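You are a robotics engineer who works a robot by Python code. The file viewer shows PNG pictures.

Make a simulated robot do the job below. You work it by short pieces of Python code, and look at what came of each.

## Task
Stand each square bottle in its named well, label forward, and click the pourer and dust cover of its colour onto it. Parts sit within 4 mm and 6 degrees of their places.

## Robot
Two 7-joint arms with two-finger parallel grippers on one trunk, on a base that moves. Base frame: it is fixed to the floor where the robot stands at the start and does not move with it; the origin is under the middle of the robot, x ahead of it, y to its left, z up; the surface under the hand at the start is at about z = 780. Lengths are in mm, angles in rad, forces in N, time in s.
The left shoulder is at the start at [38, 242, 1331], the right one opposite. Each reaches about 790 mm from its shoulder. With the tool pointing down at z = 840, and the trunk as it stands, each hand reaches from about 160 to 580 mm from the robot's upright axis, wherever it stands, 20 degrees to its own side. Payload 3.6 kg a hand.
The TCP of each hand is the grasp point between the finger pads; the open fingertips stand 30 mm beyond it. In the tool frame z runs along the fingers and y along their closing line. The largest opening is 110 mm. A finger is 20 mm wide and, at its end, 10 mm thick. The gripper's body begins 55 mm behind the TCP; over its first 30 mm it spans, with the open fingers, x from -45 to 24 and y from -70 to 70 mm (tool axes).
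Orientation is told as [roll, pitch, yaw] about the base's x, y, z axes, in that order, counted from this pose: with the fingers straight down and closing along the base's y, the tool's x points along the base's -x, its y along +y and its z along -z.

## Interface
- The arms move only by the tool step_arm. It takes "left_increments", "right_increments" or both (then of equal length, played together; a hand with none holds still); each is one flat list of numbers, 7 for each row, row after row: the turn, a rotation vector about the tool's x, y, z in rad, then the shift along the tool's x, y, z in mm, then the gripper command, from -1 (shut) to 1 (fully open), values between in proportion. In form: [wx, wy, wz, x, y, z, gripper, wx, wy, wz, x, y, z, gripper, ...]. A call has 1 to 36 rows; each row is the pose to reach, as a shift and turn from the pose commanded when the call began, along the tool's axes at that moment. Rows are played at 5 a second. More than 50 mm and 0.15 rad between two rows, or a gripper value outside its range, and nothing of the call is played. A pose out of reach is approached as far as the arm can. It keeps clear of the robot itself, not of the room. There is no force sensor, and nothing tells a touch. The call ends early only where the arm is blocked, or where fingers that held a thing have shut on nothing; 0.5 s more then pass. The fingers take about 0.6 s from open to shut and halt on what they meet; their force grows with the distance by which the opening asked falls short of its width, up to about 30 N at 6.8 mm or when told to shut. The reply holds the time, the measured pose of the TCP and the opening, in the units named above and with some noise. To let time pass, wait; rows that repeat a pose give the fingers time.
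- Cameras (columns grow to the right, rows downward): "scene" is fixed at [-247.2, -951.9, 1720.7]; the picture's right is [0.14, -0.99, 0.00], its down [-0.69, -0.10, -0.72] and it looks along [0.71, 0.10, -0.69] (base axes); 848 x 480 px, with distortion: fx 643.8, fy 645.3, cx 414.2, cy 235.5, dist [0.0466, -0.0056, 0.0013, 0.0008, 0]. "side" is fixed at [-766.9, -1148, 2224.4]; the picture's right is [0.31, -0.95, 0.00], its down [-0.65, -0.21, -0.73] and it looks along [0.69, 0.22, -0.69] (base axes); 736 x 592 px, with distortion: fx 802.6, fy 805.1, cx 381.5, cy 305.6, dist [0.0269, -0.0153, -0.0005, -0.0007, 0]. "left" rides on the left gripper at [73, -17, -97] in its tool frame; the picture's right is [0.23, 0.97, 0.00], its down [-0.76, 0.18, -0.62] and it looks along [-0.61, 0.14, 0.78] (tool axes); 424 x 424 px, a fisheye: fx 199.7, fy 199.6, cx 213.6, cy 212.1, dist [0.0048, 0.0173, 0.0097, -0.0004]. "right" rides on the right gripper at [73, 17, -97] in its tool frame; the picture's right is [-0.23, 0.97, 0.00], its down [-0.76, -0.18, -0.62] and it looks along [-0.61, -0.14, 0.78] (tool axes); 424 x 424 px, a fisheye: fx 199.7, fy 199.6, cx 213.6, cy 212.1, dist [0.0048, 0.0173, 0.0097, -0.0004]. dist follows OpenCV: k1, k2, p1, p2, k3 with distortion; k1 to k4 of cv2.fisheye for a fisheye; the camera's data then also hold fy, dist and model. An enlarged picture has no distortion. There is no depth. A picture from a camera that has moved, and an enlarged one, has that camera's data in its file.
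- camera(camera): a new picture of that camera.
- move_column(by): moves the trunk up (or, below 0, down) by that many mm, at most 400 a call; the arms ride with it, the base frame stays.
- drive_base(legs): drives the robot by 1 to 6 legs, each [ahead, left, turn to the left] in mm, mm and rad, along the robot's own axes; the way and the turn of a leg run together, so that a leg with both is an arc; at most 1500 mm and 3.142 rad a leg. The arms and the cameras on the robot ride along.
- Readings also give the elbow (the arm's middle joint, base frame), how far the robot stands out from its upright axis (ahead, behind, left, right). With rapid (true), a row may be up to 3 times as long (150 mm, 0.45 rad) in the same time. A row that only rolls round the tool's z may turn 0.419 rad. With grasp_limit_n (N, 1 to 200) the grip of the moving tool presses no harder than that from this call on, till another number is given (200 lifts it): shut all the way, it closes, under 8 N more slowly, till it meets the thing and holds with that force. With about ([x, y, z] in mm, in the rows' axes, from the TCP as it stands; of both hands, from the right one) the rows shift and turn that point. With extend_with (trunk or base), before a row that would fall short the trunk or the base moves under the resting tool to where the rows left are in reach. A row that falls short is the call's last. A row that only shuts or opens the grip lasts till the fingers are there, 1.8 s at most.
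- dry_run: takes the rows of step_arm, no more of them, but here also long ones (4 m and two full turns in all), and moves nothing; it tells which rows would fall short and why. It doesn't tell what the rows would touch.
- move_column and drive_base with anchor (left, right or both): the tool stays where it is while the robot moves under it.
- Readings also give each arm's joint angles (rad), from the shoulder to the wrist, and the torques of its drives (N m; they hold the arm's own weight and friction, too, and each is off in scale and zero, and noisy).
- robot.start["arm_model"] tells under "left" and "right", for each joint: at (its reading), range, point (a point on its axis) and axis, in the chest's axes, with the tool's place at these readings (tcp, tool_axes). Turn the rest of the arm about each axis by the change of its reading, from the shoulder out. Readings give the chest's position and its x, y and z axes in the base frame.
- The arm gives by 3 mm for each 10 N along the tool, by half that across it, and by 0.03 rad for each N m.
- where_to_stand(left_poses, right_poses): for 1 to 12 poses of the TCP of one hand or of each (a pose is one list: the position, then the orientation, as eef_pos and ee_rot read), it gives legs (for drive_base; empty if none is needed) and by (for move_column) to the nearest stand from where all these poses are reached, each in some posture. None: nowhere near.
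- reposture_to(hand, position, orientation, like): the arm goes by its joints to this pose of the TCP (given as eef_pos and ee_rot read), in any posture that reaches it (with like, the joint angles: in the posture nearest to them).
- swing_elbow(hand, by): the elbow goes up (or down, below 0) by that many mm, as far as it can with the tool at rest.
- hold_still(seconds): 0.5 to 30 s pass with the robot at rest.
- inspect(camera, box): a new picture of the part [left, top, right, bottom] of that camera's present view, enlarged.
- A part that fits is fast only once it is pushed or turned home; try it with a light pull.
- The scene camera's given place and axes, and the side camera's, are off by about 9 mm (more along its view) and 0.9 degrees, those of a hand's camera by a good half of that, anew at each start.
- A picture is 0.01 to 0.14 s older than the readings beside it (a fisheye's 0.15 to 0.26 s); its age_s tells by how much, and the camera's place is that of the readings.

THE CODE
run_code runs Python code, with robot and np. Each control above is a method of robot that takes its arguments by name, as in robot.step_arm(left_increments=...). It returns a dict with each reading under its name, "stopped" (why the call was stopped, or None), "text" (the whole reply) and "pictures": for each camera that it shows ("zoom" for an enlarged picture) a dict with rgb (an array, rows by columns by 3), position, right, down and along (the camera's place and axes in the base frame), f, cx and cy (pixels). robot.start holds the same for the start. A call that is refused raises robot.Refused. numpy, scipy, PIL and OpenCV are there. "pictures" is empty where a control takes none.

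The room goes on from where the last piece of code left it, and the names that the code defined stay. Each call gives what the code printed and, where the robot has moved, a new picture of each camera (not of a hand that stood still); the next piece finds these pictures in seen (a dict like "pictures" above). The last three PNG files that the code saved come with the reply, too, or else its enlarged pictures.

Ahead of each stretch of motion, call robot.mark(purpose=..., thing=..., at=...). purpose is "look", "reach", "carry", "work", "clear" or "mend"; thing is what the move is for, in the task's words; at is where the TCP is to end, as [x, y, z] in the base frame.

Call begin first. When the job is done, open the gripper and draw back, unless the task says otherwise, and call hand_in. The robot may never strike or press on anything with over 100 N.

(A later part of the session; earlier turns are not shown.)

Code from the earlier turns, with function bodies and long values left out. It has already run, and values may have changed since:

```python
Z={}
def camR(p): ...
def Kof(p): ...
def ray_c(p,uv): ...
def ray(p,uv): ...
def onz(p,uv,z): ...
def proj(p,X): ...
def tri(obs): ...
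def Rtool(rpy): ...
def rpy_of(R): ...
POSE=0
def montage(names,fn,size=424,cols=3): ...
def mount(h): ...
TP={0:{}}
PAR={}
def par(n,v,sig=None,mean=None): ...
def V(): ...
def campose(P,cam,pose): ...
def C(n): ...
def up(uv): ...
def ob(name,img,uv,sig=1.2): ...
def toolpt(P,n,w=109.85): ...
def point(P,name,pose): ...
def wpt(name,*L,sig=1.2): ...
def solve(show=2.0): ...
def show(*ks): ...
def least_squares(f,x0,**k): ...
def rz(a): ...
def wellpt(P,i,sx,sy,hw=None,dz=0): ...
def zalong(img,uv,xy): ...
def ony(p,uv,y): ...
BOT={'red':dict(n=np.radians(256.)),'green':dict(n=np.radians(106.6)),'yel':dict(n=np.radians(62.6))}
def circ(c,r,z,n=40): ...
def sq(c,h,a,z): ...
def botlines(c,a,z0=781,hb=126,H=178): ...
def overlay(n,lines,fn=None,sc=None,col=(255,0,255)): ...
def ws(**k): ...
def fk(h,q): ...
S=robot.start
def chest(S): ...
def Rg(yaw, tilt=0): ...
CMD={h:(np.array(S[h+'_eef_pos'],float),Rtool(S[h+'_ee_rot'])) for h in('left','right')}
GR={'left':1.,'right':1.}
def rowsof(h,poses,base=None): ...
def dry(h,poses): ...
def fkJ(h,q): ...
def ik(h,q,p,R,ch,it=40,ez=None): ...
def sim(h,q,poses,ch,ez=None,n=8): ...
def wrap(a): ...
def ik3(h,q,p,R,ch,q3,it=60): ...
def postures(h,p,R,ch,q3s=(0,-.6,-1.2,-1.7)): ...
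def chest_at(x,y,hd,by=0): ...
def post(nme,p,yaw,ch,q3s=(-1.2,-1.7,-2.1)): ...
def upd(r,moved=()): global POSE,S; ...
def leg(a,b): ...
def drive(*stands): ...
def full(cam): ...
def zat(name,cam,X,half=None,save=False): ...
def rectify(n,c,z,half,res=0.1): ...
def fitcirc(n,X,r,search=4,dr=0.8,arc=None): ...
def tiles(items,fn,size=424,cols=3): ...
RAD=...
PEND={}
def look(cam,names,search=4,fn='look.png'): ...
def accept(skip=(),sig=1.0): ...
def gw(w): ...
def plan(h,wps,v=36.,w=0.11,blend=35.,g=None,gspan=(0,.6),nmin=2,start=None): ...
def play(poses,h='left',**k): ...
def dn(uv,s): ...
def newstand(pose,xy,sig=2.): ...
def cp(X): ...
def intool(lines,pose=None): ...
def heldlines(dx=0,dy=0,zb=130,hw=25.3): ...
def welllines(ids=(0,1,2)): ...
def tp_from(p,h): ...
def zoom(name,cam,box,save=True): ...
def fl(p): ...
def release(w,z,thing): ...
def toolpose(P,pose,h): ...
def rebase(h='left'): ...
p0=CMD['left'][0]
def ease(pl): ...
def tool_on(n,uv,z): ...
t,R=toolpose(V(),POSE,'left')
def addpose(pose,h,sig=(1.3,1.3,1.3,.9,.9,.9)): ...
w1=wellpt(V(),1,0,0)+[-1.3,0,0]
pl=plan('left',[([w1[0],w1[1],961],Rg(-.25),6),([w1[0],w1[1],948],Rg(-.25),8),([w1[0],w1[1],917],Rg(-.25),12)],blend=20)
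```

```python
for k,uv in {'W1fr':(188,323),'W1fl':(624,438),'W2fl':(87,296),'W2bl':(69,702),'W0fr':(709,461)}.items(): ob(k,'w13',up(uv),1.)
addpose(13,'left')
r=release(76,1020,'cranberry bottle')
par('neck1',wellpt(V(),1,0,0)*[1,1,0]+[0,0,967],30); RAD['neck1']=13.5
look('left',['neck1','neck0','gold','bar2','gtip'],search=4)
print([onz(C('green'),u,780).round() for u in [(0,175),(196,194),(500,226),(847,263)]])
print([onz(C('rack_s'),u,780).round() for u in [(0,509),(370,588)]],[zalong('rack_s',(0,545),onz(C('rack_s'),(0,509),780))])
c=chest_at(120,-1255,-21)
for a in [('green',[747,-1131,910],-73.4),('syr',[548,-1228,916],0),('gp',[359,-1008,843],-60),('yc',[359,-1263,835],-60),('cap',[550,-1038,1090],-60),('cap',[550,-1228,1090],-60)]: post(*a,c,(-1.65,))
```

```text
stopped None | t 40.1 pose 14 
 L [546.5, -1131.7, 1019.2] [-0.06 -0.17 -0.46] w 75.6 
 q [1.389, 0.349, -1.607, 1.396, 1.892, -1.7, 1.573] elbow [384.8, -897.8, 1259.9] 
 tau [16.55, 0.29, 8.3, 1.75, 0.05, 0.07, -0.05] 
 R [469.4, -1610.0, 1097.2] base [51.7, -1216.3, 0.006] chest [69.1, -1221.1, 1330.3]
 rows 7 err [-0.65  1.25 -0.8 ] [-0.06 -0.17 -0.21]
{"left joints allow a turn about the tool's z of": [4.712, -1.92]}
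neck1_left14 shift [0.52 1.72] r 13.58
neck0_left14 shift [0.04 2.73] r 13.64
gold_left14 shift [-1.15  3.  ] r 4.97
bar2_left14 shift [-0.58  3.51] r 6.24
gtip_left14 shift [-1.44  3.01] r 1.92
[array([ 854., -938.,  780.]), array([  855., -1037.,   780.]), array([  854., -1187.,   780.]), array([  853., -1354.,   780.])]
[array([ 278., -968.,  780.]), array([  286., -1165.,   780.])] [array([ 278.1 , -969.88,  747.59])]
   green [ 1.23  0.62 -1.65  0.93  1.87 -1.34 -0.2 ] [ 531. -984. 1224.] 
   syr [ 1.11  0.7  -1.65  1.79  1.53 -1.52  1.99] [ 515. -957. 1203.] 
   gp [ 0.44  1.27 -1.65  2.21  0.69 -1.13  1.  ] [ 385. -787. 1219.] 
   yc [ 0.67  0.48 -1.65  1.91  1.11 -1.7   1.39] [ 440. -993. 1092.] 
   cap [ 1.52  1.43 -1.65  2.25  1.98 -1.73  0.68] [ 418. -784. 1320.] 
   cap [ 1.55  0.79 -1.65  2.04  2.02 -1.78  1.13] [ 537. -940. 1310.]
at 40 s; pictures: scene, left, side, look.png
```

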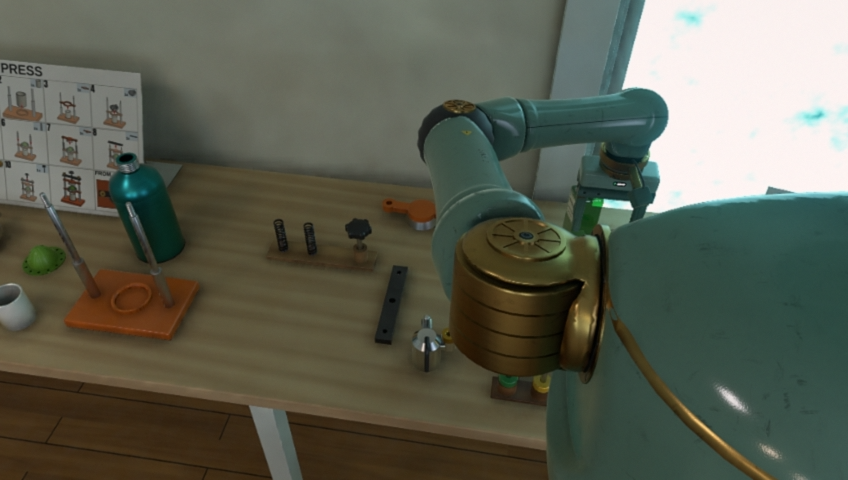

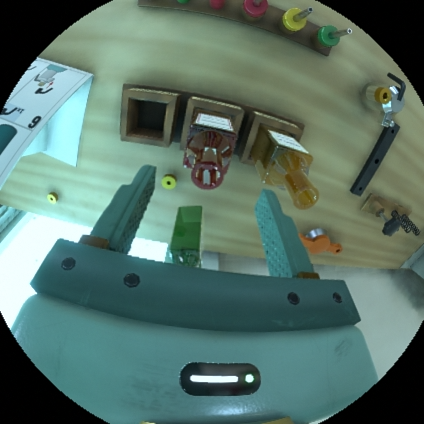

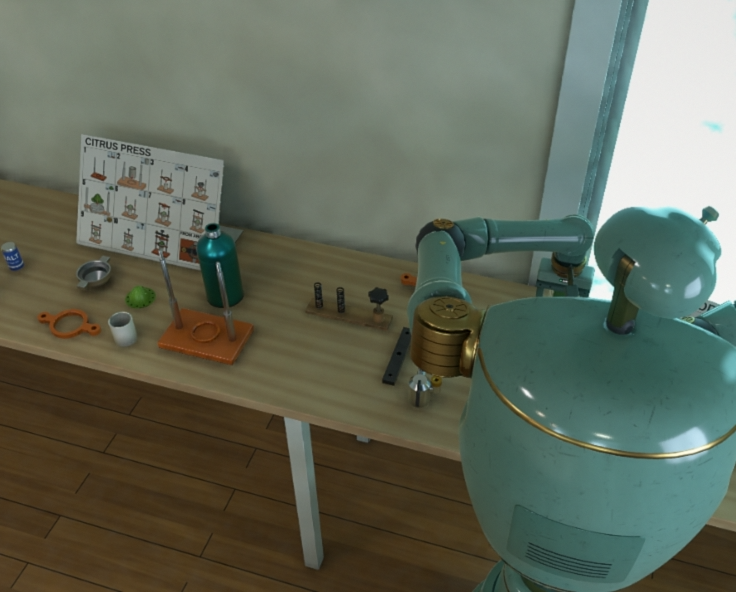

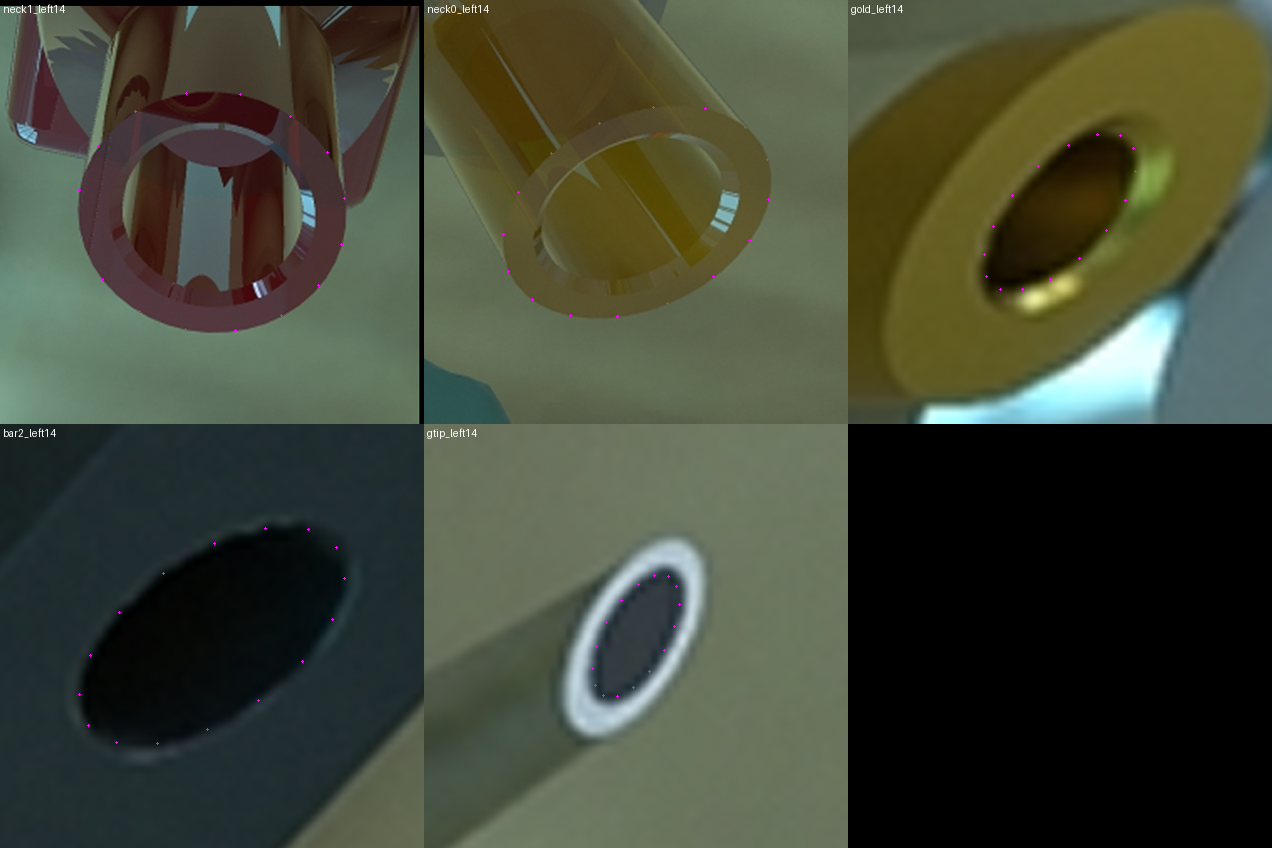

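```python
accept(sig=.8); PAR['tp14left']['s']=np.array([2,2,2,1.5,1.5,1.5]); solve(); show('neck0','neck1','greentop','tp14left')
g=V()['greentop']
robot.mark(purpose='reach',thing='syrup bottle',at=fl([g[0],g[1],910]))
a=list(S['robot x, y, heading']); L=leg(a,[118,-1255,np.radians(-21)])
r=robot.drive_base(legs=[L],anchor='left'); upd(r); print(r['stands out'])
print(TP[POSE]['left'][0]-CMD['left'][0])
if r['stopped'] is None:
    CMD['left']=TP[POSE]['left']
    pl=ease(plan('left',[([g[0]-12,g[1],1022],Rg(-70)),([g[0],g[1],1012],Rg(-73.4),12)],w=.13,blend=30))
    t=dry('left',pl+[([g[0],g[1],910],Rg(-73.4),GR['left'])]); print(t)
    if t.startswith('every'):
        r=play(pl)
        look('left',['greentop','oh4','washer'],search=5)
        n=zat('gb','left',V()['greentop']-[0,0,60],half=50); overlay(n,botlines(V()['greentop'],BOT['green']['n'],z0=780,hb=122,H=179))
```

```text
rms 0.29605317409779436 n 218
neck0 [  548.78 -1038.8    966.97] +- [0.59 0.61 1.36]
neck1 [  548.87 -1132.97   967.29] +- [0.83 0.67 1.63]
greentop [  747.54 -1130.59   959.26] +- [0.86 0.62 1.3 ]
tp14left [-0.52 -0.36  0.05  0.46 -1.52 -1.07] +- [1.48 1.79 1.6  0.6  0.67 0.76]
stopped None | t 43.6 pose 15 
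 L [546.2, -1132.1, 1019.6] [-0.4  -0.29 -0.46] w 75.6 
 q [1.347, 1.103, -1.677, 2.145, 1.744, -1.6, 1.916] elbow [483.0, -861.3, 1280.9] 
 tau [10.35, 1.82, 7.73, 2.03, 0.07, 0.05, -0.03] 
 R [364.7, -1773.7, 1096.4] base [116.5, -1255.7, -0.368] chest [134.6, -1265.5, 1330.4]
[474.0, 310.0, 573.0, 461.0]
[-0.95  0.85 -0.4 ]
every row is in reach
stopped None | t 46.7 pose 16 
 L [748.2, -1129.7, 1012.8] [  0.06  -0.23 -73.45] w 75.6 
 q [1.304, 0.766, -1.445, 1.19, 1.901, -1.672, 0.016] elbow [526.5, -945.9, 1258.1] 
 tau [15.02, 1.88, 7.89, 1.23, -0.09, 0.22, -0.08] 
 R [364.8, -1773.2, 1096.6] base [116.4, -1255.6, -0.368] chest [134.4, -1265.0, 1330.4]
 rows 14 err [0.66 0.89 0.8 ] [-0.2  -0.12 -0.05]
{"left joints allow a turn about the tool's z of": [2.967, -3.142]}
greentop_left16 shift [1.45 1.12] r 13.47
oh4_left16 shift [ 2.4  -0.19] r 5.93
washer_left16 shift [1.48 0.92] r 4.28
at 47 s; pictures: scene, right, left, side, look.png, ov_gb.png
```

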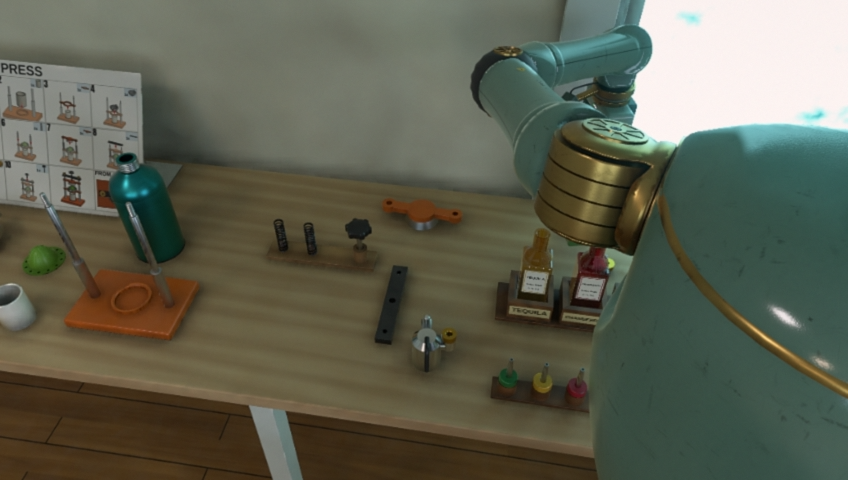

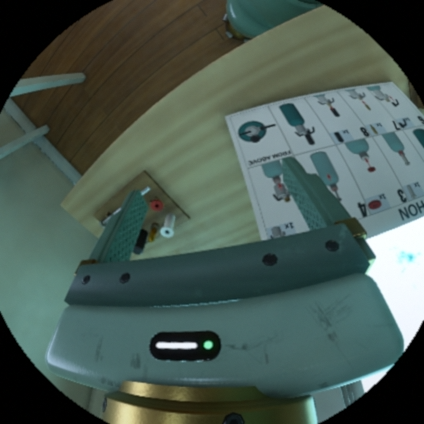

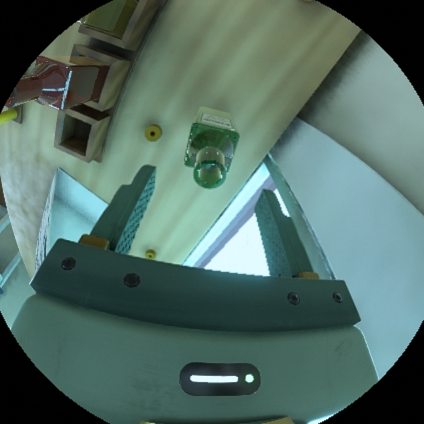

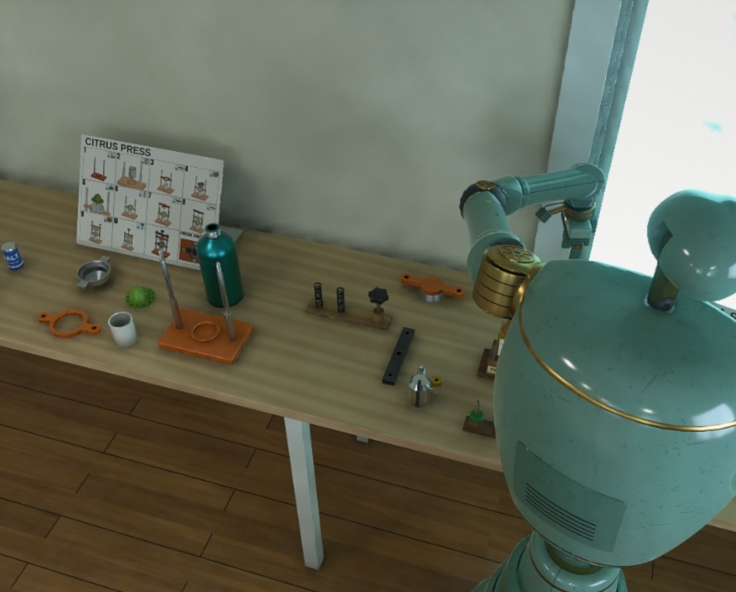

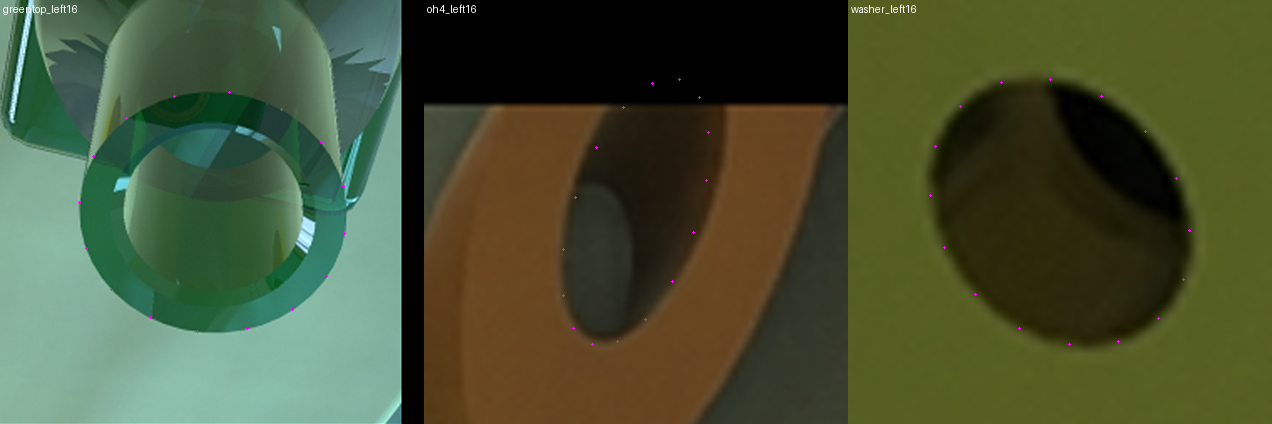

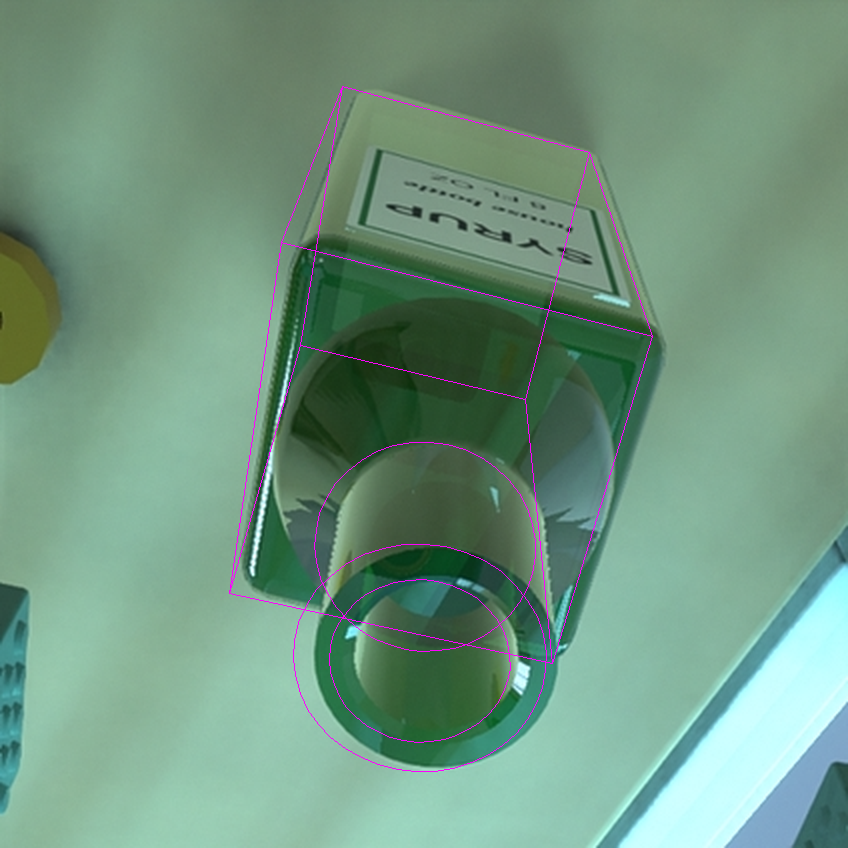

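```python
accept(skip=('oh4',),sig=.8); solve(); rebase(); g=V()['greentop']; print(g,CMD['left'][0])
a,b=onz(C('gb'),up((375,90)),781),onz(C('gb'),up((578,143)),781); print(np.degrees(np.arctan2(*(b-a)[1::-1]))-90)
a,b=onz(C('gb'),up((357,227)),892),onz(C('gb'),up((618,293)),892); print(np.degrees(np.arctan2(*(b-a)[1::-1]))-90)
YAW=-73.5
tgt=np.array([g[0],g[1],g[2]-48.5])
pl=plan('left',[([tgt[0],tgt[1],960],Rg(YAW),30),(tgt,Rg(YAW),20)])
pl.append((tgt,Rg(YAW),-1))
robot.mark(purpose='reach',thing='syrup bottle',at=fl(tgt))
r=play(pl)
zoom('h17','left',[150,100,280,230],save=False); overlay('h17',intool(heldlines()))
```

```text
rms 0.29526184963292956 n 220
[  748.14 -1130.41   959.1 ] [  746.79 -1129.46  1012.34]
-72.93970212562735
-73.22850359562645
stopped None | t 49.9 pose 17 
 L [750.1, -1131.8, 911.8] [ -0.06   0.4  -73.45] w 51.7 
 q [1.134, 0.611, -1.424, 0.904, 1.752, -1.452, -0.192] elbow [523.4, -989.8, 1207.5] 
 tau [17.18, 3.45, 6.97, 1.55, -0.06, 0.11, -0.09] 
 R [365.1, -1773.2, 1096.5] base [116.4, -1255.6, -0.368] chest [134.9, -1265.0, 1330.3]
 rows 8 err [ 1.96 -1.39  1.2 ] [0.37 0.17 0.05]
{"left joints allow a turn about the tool's z of": [2.793, -3.142]}
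at 50 s; pictures: scene, left, side, ov_h17.png
```

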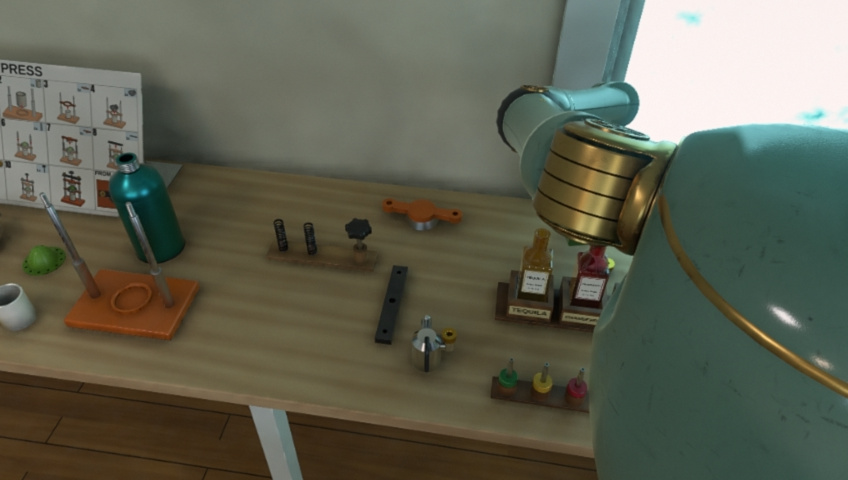

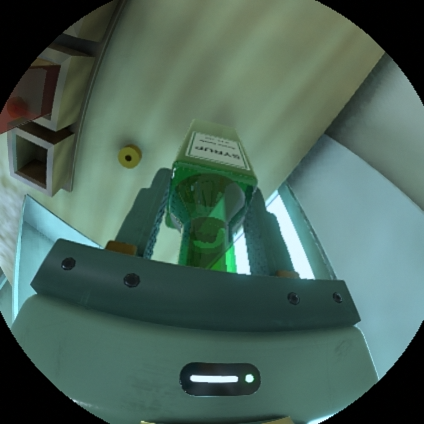

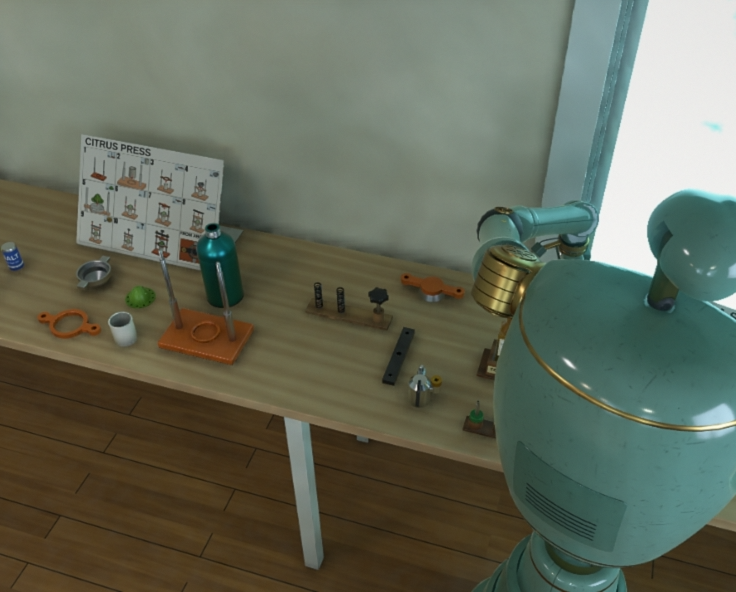

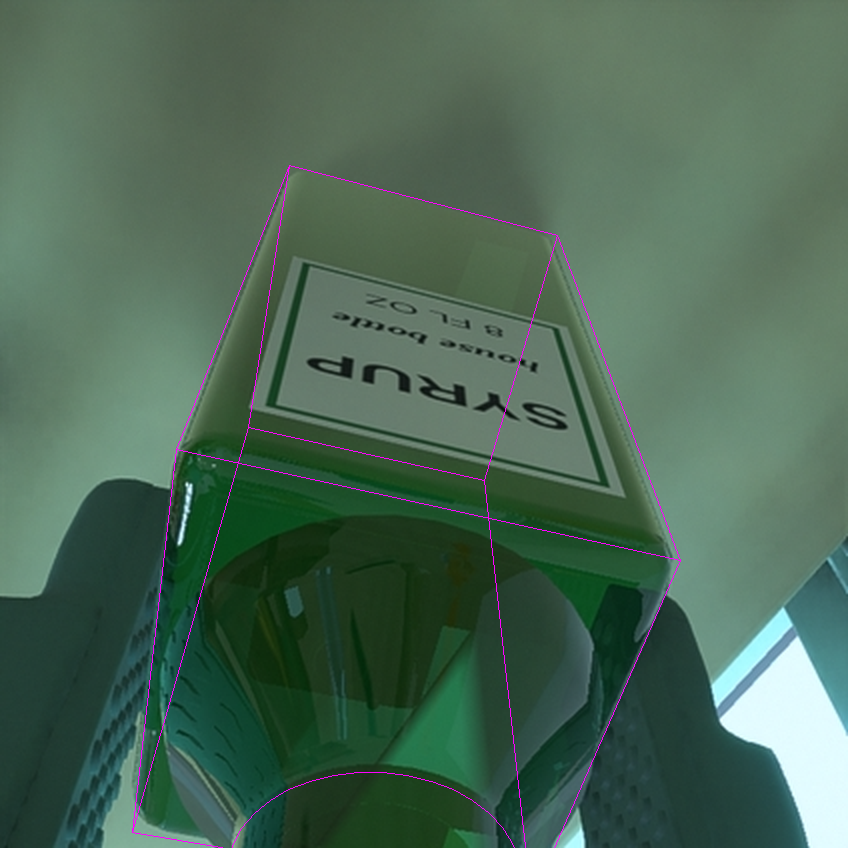

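```python
w2=wellpt(V(),2,0,0); p0=CMD['left'][0]
pl=ease(plan('left',[(p0+[0,0,40],Rg(YAW),25),([700,-1195,990],Rg(-45)),([620,-1228,990],Rg(-10)),([w2[0]+6,w2[1],979],Rg(-.25),28),([w2[0],w2[1],969],Rg(-.25),9)],w=.125,blend=30))
robot.mark(purpose='carry',thing='syrup bottle',at=fl([w2[0],w2[1],918]))
t=dry('left',pl); print(t)
if t.startswith('every'):
    r=play(pl)
    zoom('w18','left',[150,70,280,200],save=False); overlay('w18',welllines()+intool(heldlines()),sc=3)
    look('left',['neck1','neck0','bar2'],search=4)
```

```text
every row is in reach
stopped None | t 53.7 pose 18 
 L [550.5, -1228.5, 969.4] [-0.06  0.4  -0.4 ] w 51.7 
 q [1.293, 0.744, -1.721, 1.892, 1.677, -1.553, 2.03] elbow [523.9, -956.6, 1246.4] 
 tau [13.2, 0.74, 8.66, 2.81, -0.08, 0.08, -0.02] 
 R [364.9, -1773.2, 1096.6] base [116.4, -1255.6, -0.368] chest [135.1, -1265.7, 1331.1]
 rows 17 err [ 2.18 -0.64  0.4 ] [-0.06  0.4  -0.15]
{"left joints allow a turn about the tool's z of": [5.061, -0.873]}
neck1_left18 shift [-2.26 -1.59] r 13.26
neck0_left18 shift [-2.39 -2.75] r 13.3
bar2_left18 shift [-0.98 -2.32] r 6.1
at 54 s; pictures: scene, left, side, ov_w18.png, look.png
```

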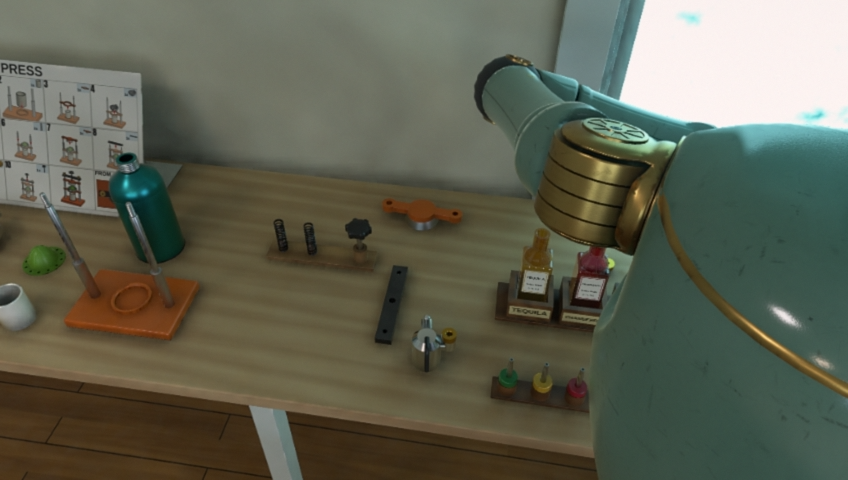

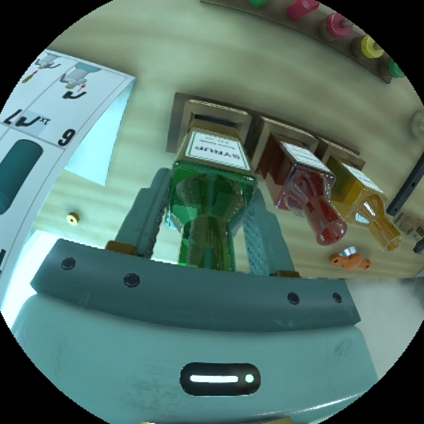

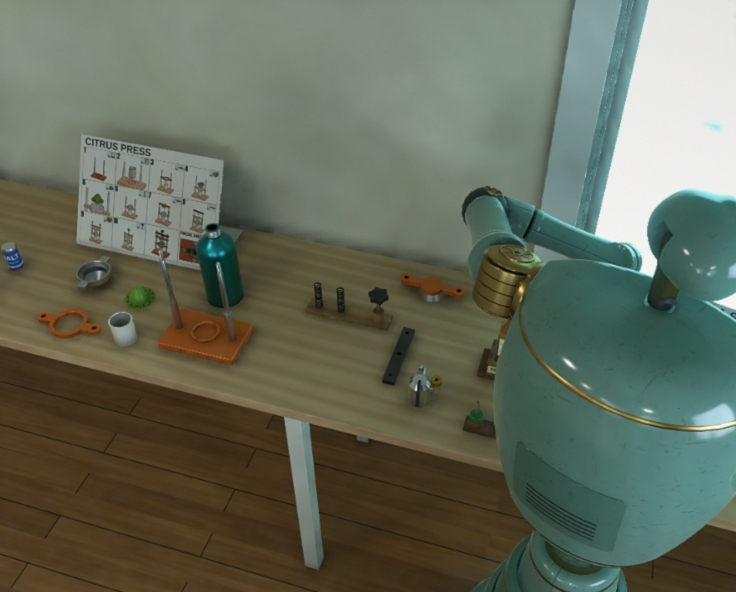

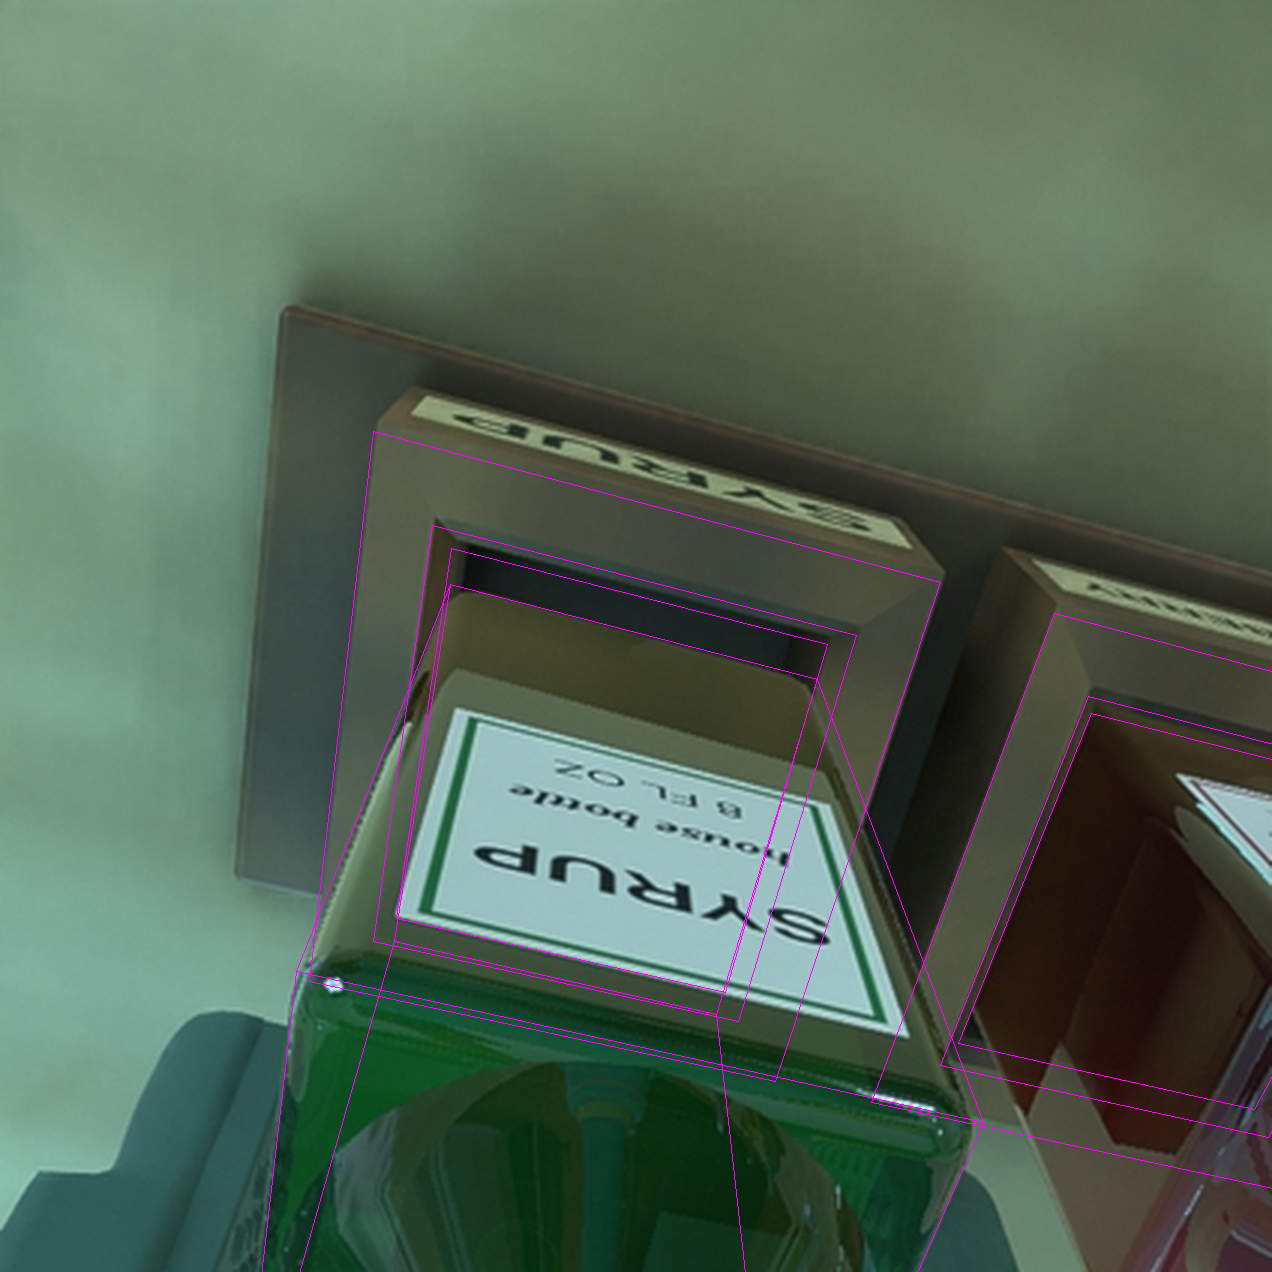

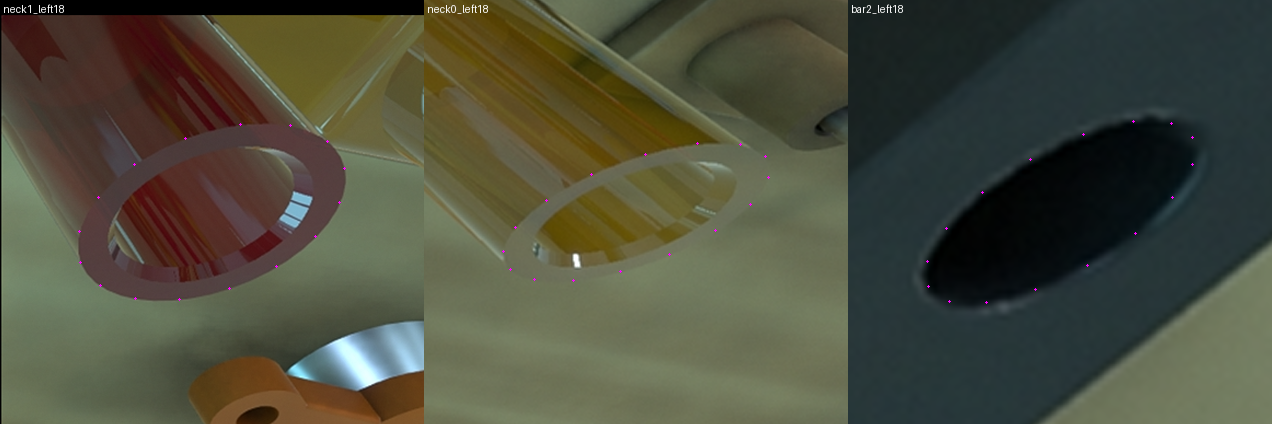

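```python
accept(sig=.8)
for k,uv in {'W2fr':(377,425),'W2fl':(945,573),'W1fr':(1059,604)}.items(): ob(k,'w18',dn(uv,3),.8)
PAR['tp18left']['s']=np.array([2,2,2,1.3,1.3,1.3]); solve(); show('tp18left','rack'); rebase()
w2=wellpt(V(),2,0,0)+[0.3,0,0]; t,R=CMD['left']; print(w2,t,np.degrees(rpy_of(R)),w2-(t+R@[0,0,130]))
pl=plan('left',[([w2[0],w2[1],962],Rg(-.25),6),([w2[0],w2[1],949],Rg(-.25),8),([w2[0],w2[1],918.5],Rg(-.25),12)],blend=20)
r=play(pl)
zoom('w19','left',[150,70,290,210],save=False); overlay('w19',welllines()+intool(heldlines()),sc=2); print(toolpose(V(),POSE,'left')[0])
```

```text
rms 0.29807667840669116 n 226
tp18left [ 0.53  0.59 -0.3   0.95 -0.43  1.17] +- [1.42 1.65 1.2  0.47 0.51 0.54]
rack [  548.68 -1132.74    -4.06    95.09    39.1    828.24] +- [0.48 0.45 1.22 0.13 0.06 1.28]
[  548.59 -1227.84   828.24] [  549.79 -1229.13   969.5 ] [ 0.05  0.35 -0.53] [ -0.41   1.17 -11.26]
stopped None | t 55.6 pose 19 
 L [546.6, -1226.6, 917.8] [ 0.06 -0.17  0.11] w 51.7 
 q [1.183, 0.705, -1.735, 1.792, 1.543, -1.457, 1.983] elbow [516.6, -962.0, 1216.9] 
 tau [13.03, 0.95, 8.27, 3.0, -0.04, 0.13, -0.01] 
 R [364.9, -1773.2, 1096.5] base [116.4, -1255.6, -0.368] chest [135.1, -1265.8, 1331.1]
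 rows 7 err [-1.99  1.24 -0.7 ] [ 0.06 -0.17  0.36]
{"left joints allow a turn about the tool's z of": [4.887, -0.873]}
[  548.32 -1226.47   917.78]
at 56 s; pictures: scene, left, side, ov_w19.png
```

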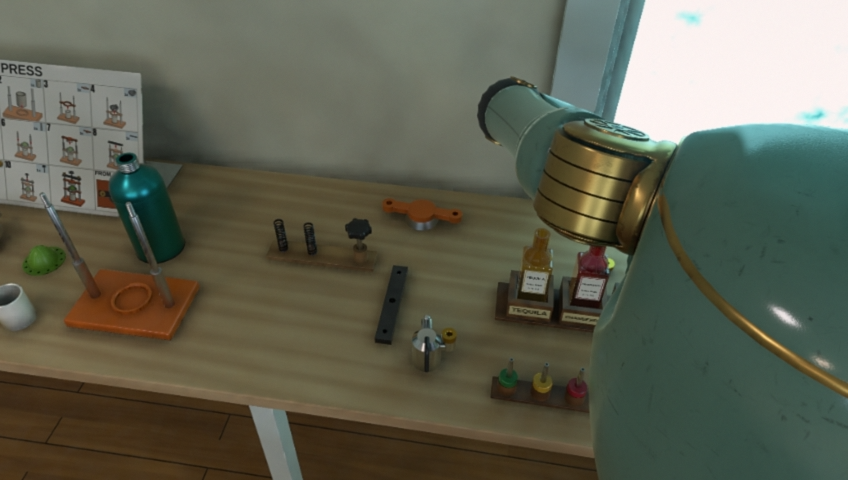

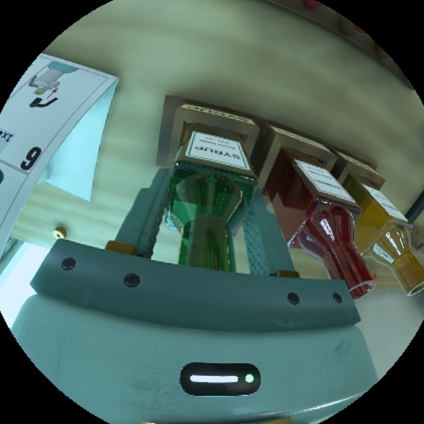

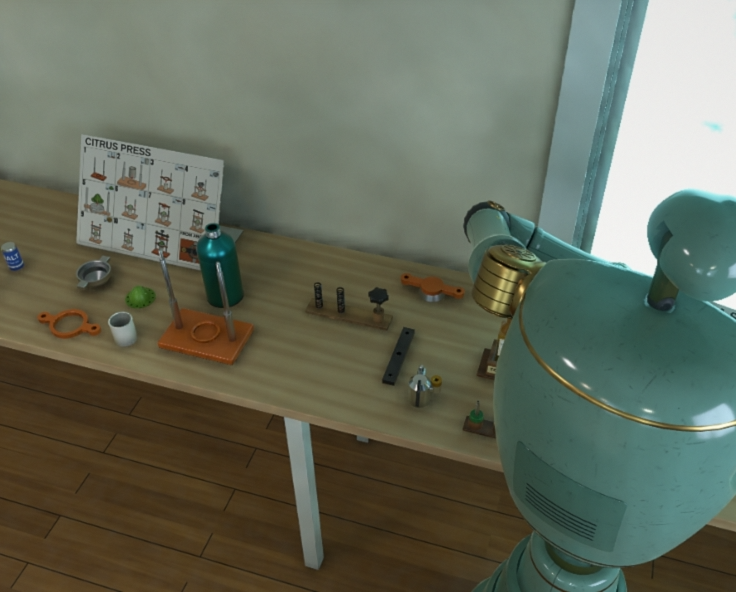

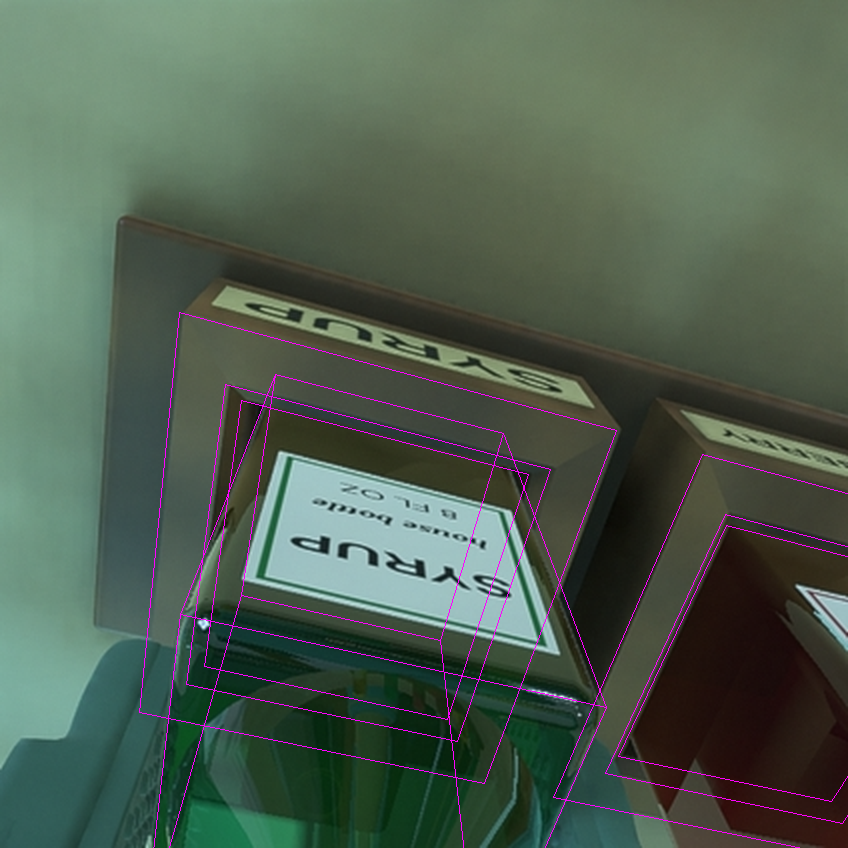

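```python
for k,uv in {'W2fr':(183,314),'W2fl':(621,431),'W1fr':(706,454)}.items(): ob(k,'w19',up(uv),1.)
addpose(19,'left')
p0,Rc=CMD['left']; robot.mark(purpose='clear',thing='syrup bottle',at=fl([p0[0],p0[1],1018])); GR['left']=gw(76)
p1=p0+[0.3,-.5,-1.2]
r=play([(p1,Rc,gw(76)),(p1,Rc,gw(76))]+ease(plan('left',[([p0[0],p0[1],1018],Rc,32)],blend=25,start=(p1,Rc))))
par('neck2',wellpt(V(),2,0,0)*[1,1,0]+[0,0,967],30); RAD['neck2']=13.5
look('left',['neck2','neck1','neck0','bar2','rtip','ytip'],search=4); accept(sig=.8)
PAR['tp%dleft'%POSE]['s']=np.array([2,2,2,1.5,1.5,1.5]); solve(); show('neck0','neck1','neck2','ytip','rtip','gtip')
yt=V()['ytip']; YW=-90
pl=ease(plan('left',[([450,-1185,1012],Rg(-35)),([yt[0]+8,yt[1]-8,945],Rg(-82)),([yt[0],yt[1],900],Rg(YW),26),([yt[0],yt[1],872],Rg(YW),20),([yt[0],yt[1],866],Rg(YW),7)],w=.13,blend=30,g=gw(50),gspan=(.3,1)))
for p in pl: print(p[0].round(),end=' ')
t=dry('left',pl+[([yt[0],yt[1],844],Rg(YW),gw(50)),([359,-1263,835],Rg(YW),gw(50))]); print(t)
robot.mark(purpose='reach',thing='yellow pourer',at=fl([yt[0],yt[1],844]))
if t.startswith('every'):
    r=play(pl)
    look('left',['ytip','gtip'],search=4,fn='look2.png')
    zoom('p21','left',[130,110,290,270])
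```

```text
stopped None | t 58.0 pose 20 
 L [547.2, -1228.0, 1017.6] [ 0.06 -0.17  0.11] w 75.7 
 q [1.395, 0.778, -1.703, 1.984, 1.794, -1.644, 2.105] elbow [529.6, -946.5, 1274.2] 
 tau [12.12, 1.41, 8.21, 2.17, -0.06, 0.18, -0.07] 
 R [364.8, -1773.2, 1096.5] base [116.4, -1255.6, -0.368] chest [135.0, -1265.8, 1331.1]
 rows 8 err [-1.39 -0.16 -0.4 ] [ 0.06 -0.17  0.36]
{"left joints allow a turn about the tool's z of": [5.236, -0.873]}
neck2_left20 shift [-0.47  0.37] r 13.42
neck1_left20 shift [-0.58 -0.22] r 13.43
neck0_left20 shift [-0.83 -0.89] r 13.43
bar2_left20 shift [-0.71 -1.59] r 6.12
rtip_left20 shift [-0.09 -0.26] r 1.9
ytip_left20 shift [-0.02 -0.31] r 1.94
rms 0.29457502578611916 n 235
neck0 [  548.99 -1038.66   966.78] +- [0.52 0.57 1.31]
neck1 [  549.26 -1132.89   966.79] +- [0.6  0.61 1.36]
neck2 [  548.21 -1227.57   967.26] +- [0.81 0.64 1.62]
ytip [  358.55 -1062.18   866.6 ] +- [0.5  0.45 1.27]
rtip [  358.43 -1117.16   866.57] +- [0.52 0.46 1.28]
gtip [  358.65 -1007.13   866.64] +- [0.49 0.45 1.27]
[  542. -1225.  1018.] [  525. -1217.  1017.] [  504. -1208.  1015.] [  483. -1199.  1014.] [  463. -1190.  1013.] [  445. -1177.  1007.] [  432. -1160.   997.] [  419. -1142.   987.] [  406. -1124.   977.] [  393. -1106.   966.] [  380. -1089.   956.] [  369. -1074.   942.] [  362. -1066.   921.] [  359. -1063.   898.] [  359. -1062.   879.] [  359. -1062.   868.] [  359. -1062.   866.] [  359. -1062.   866.] left hand would fall short: row 10, 11, 12 (row 10: joint 4 at its end (1 is at the shoulder); short by 11.0 mm and 0.052 rad; another posture of the arm reaches the last pose; with extend_with the robot looks for a place from which the rows are in reach)
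at 58 s; pictures: scene, left, side, look.png
```

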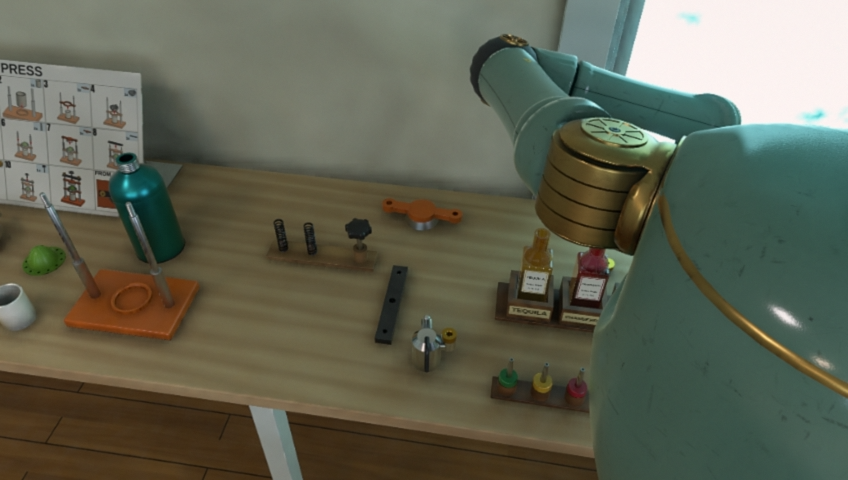

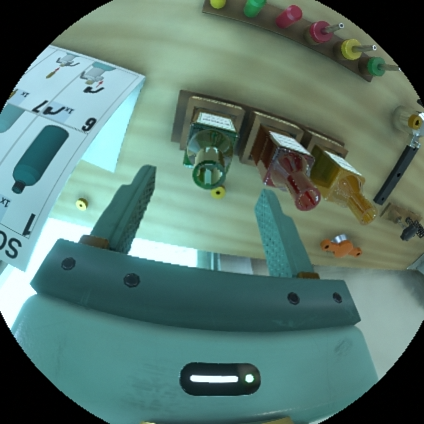

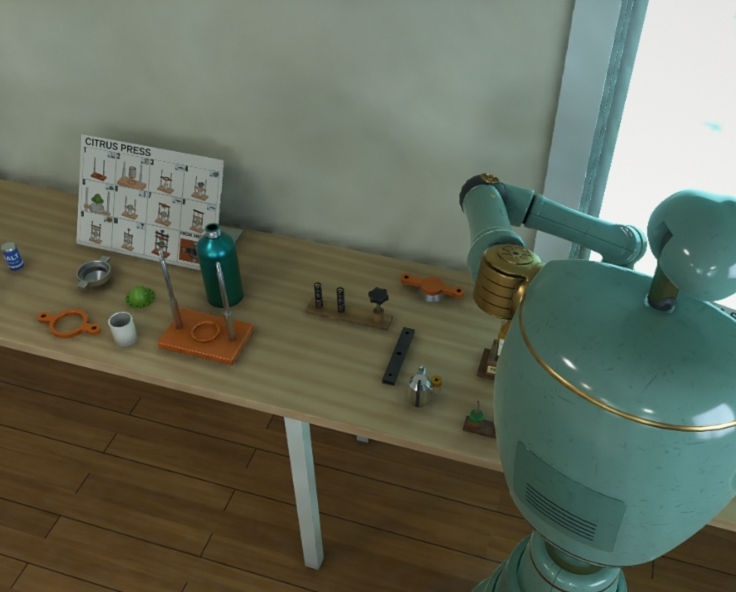

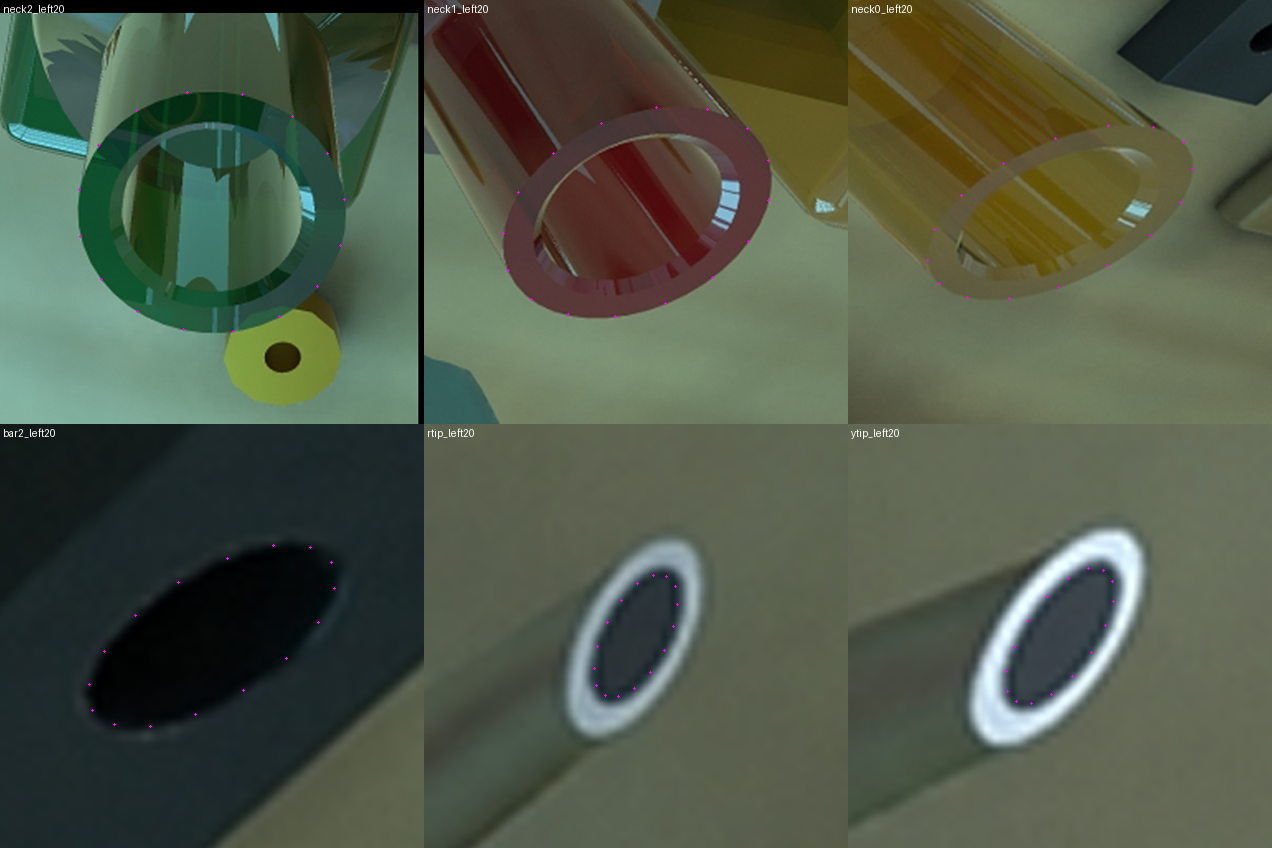

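```python
robot.mark(purpose='reach',thing='yellow pourer',at=fl([yt[0],yt[1],844]))
a=list(S['robot x, y, heading']); L=leg(a,[15,-1375,a[2]])
r=robot.drive_base(legs=[L],anchor='left'); upd(r)
if r['stopped'] is None:
    CMD['left']=TP[POSE]['left']
    pl=ease(plan('left',[([450,-1185,1012],Rg(-35)),([yt[0]+8,yt[1]-8,935],Rg(-82)),([yt[0],yt[1],900],Rg(YW),26),([yt[0],yt[1],872],Rg(YW),20),([yt[0],yt[1],866],Rg(YW),7)],w=.13,blend=30,g=gw(50),gspan=(.3,1)))
    t=dry('left',pl+[([yt[0],yt[1],844],Rg(YW),gw(50)),([359,-1263,835],Rg(YW),gw(50))]); print(t)
    if t.startswith('every'):
        r=play(pl)
        look('left',['ytip','gtip'],search=4,fn='look2.png')
        zoom('p21','left',[130,110,290,270])
```

```text
stopped None | t 62.1 pose 21 
 L [547.7, -1228.3, 1017.1] [ 0.06 -0.17  0.  ] w 75.7 
 q [1.358, 1.037, -1.614, 1.74, 1.857, -1.587, 1.567] elbow [394.7, -994.8, 1284.7] 
 tau [11.78, 2.59, 8.55, 1.61, -0.02, 0.12, -0.03] 
 R [262.3, -1893.0, 1097.0] base [14.2, -1380.6, -0.374] chest [32.8, -1386.8, 1332.1]
every row is in reach
stopped None | t 65.9 pose 22 
 L [358.3, -1062.8, 866.0] [ -0.34  -0.11 -90.18] w 49.5 
 q [0.846, 1.461, -1.833, 2.026, 1.089, -0.867, -0.08] elbow [285.0, -894.7, 1279.8] 
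 tau [3.81, 8.07, 4.99, 2.41, -0.07, 0.08, -0.01] 
 R [262.4, -1892.7, 1097.2] base [14.3, -1380.6, -0.374] chest [32.8, -1386.4, 1332.2]
 rows 18 err [-0.25 -0.62  0.  ] [-0.11  0.34 -0.18]
{"left joints allow a turn about the tool's z of": [2.967, -2.967]}
ytip_left22 shift [-0.34 -1.22] r 2.21
gtip_left22 shift [-0.29 -0.39] r 2.22
at 66 s; pictures: scene, right, left, side, look2.png, p21.png
```

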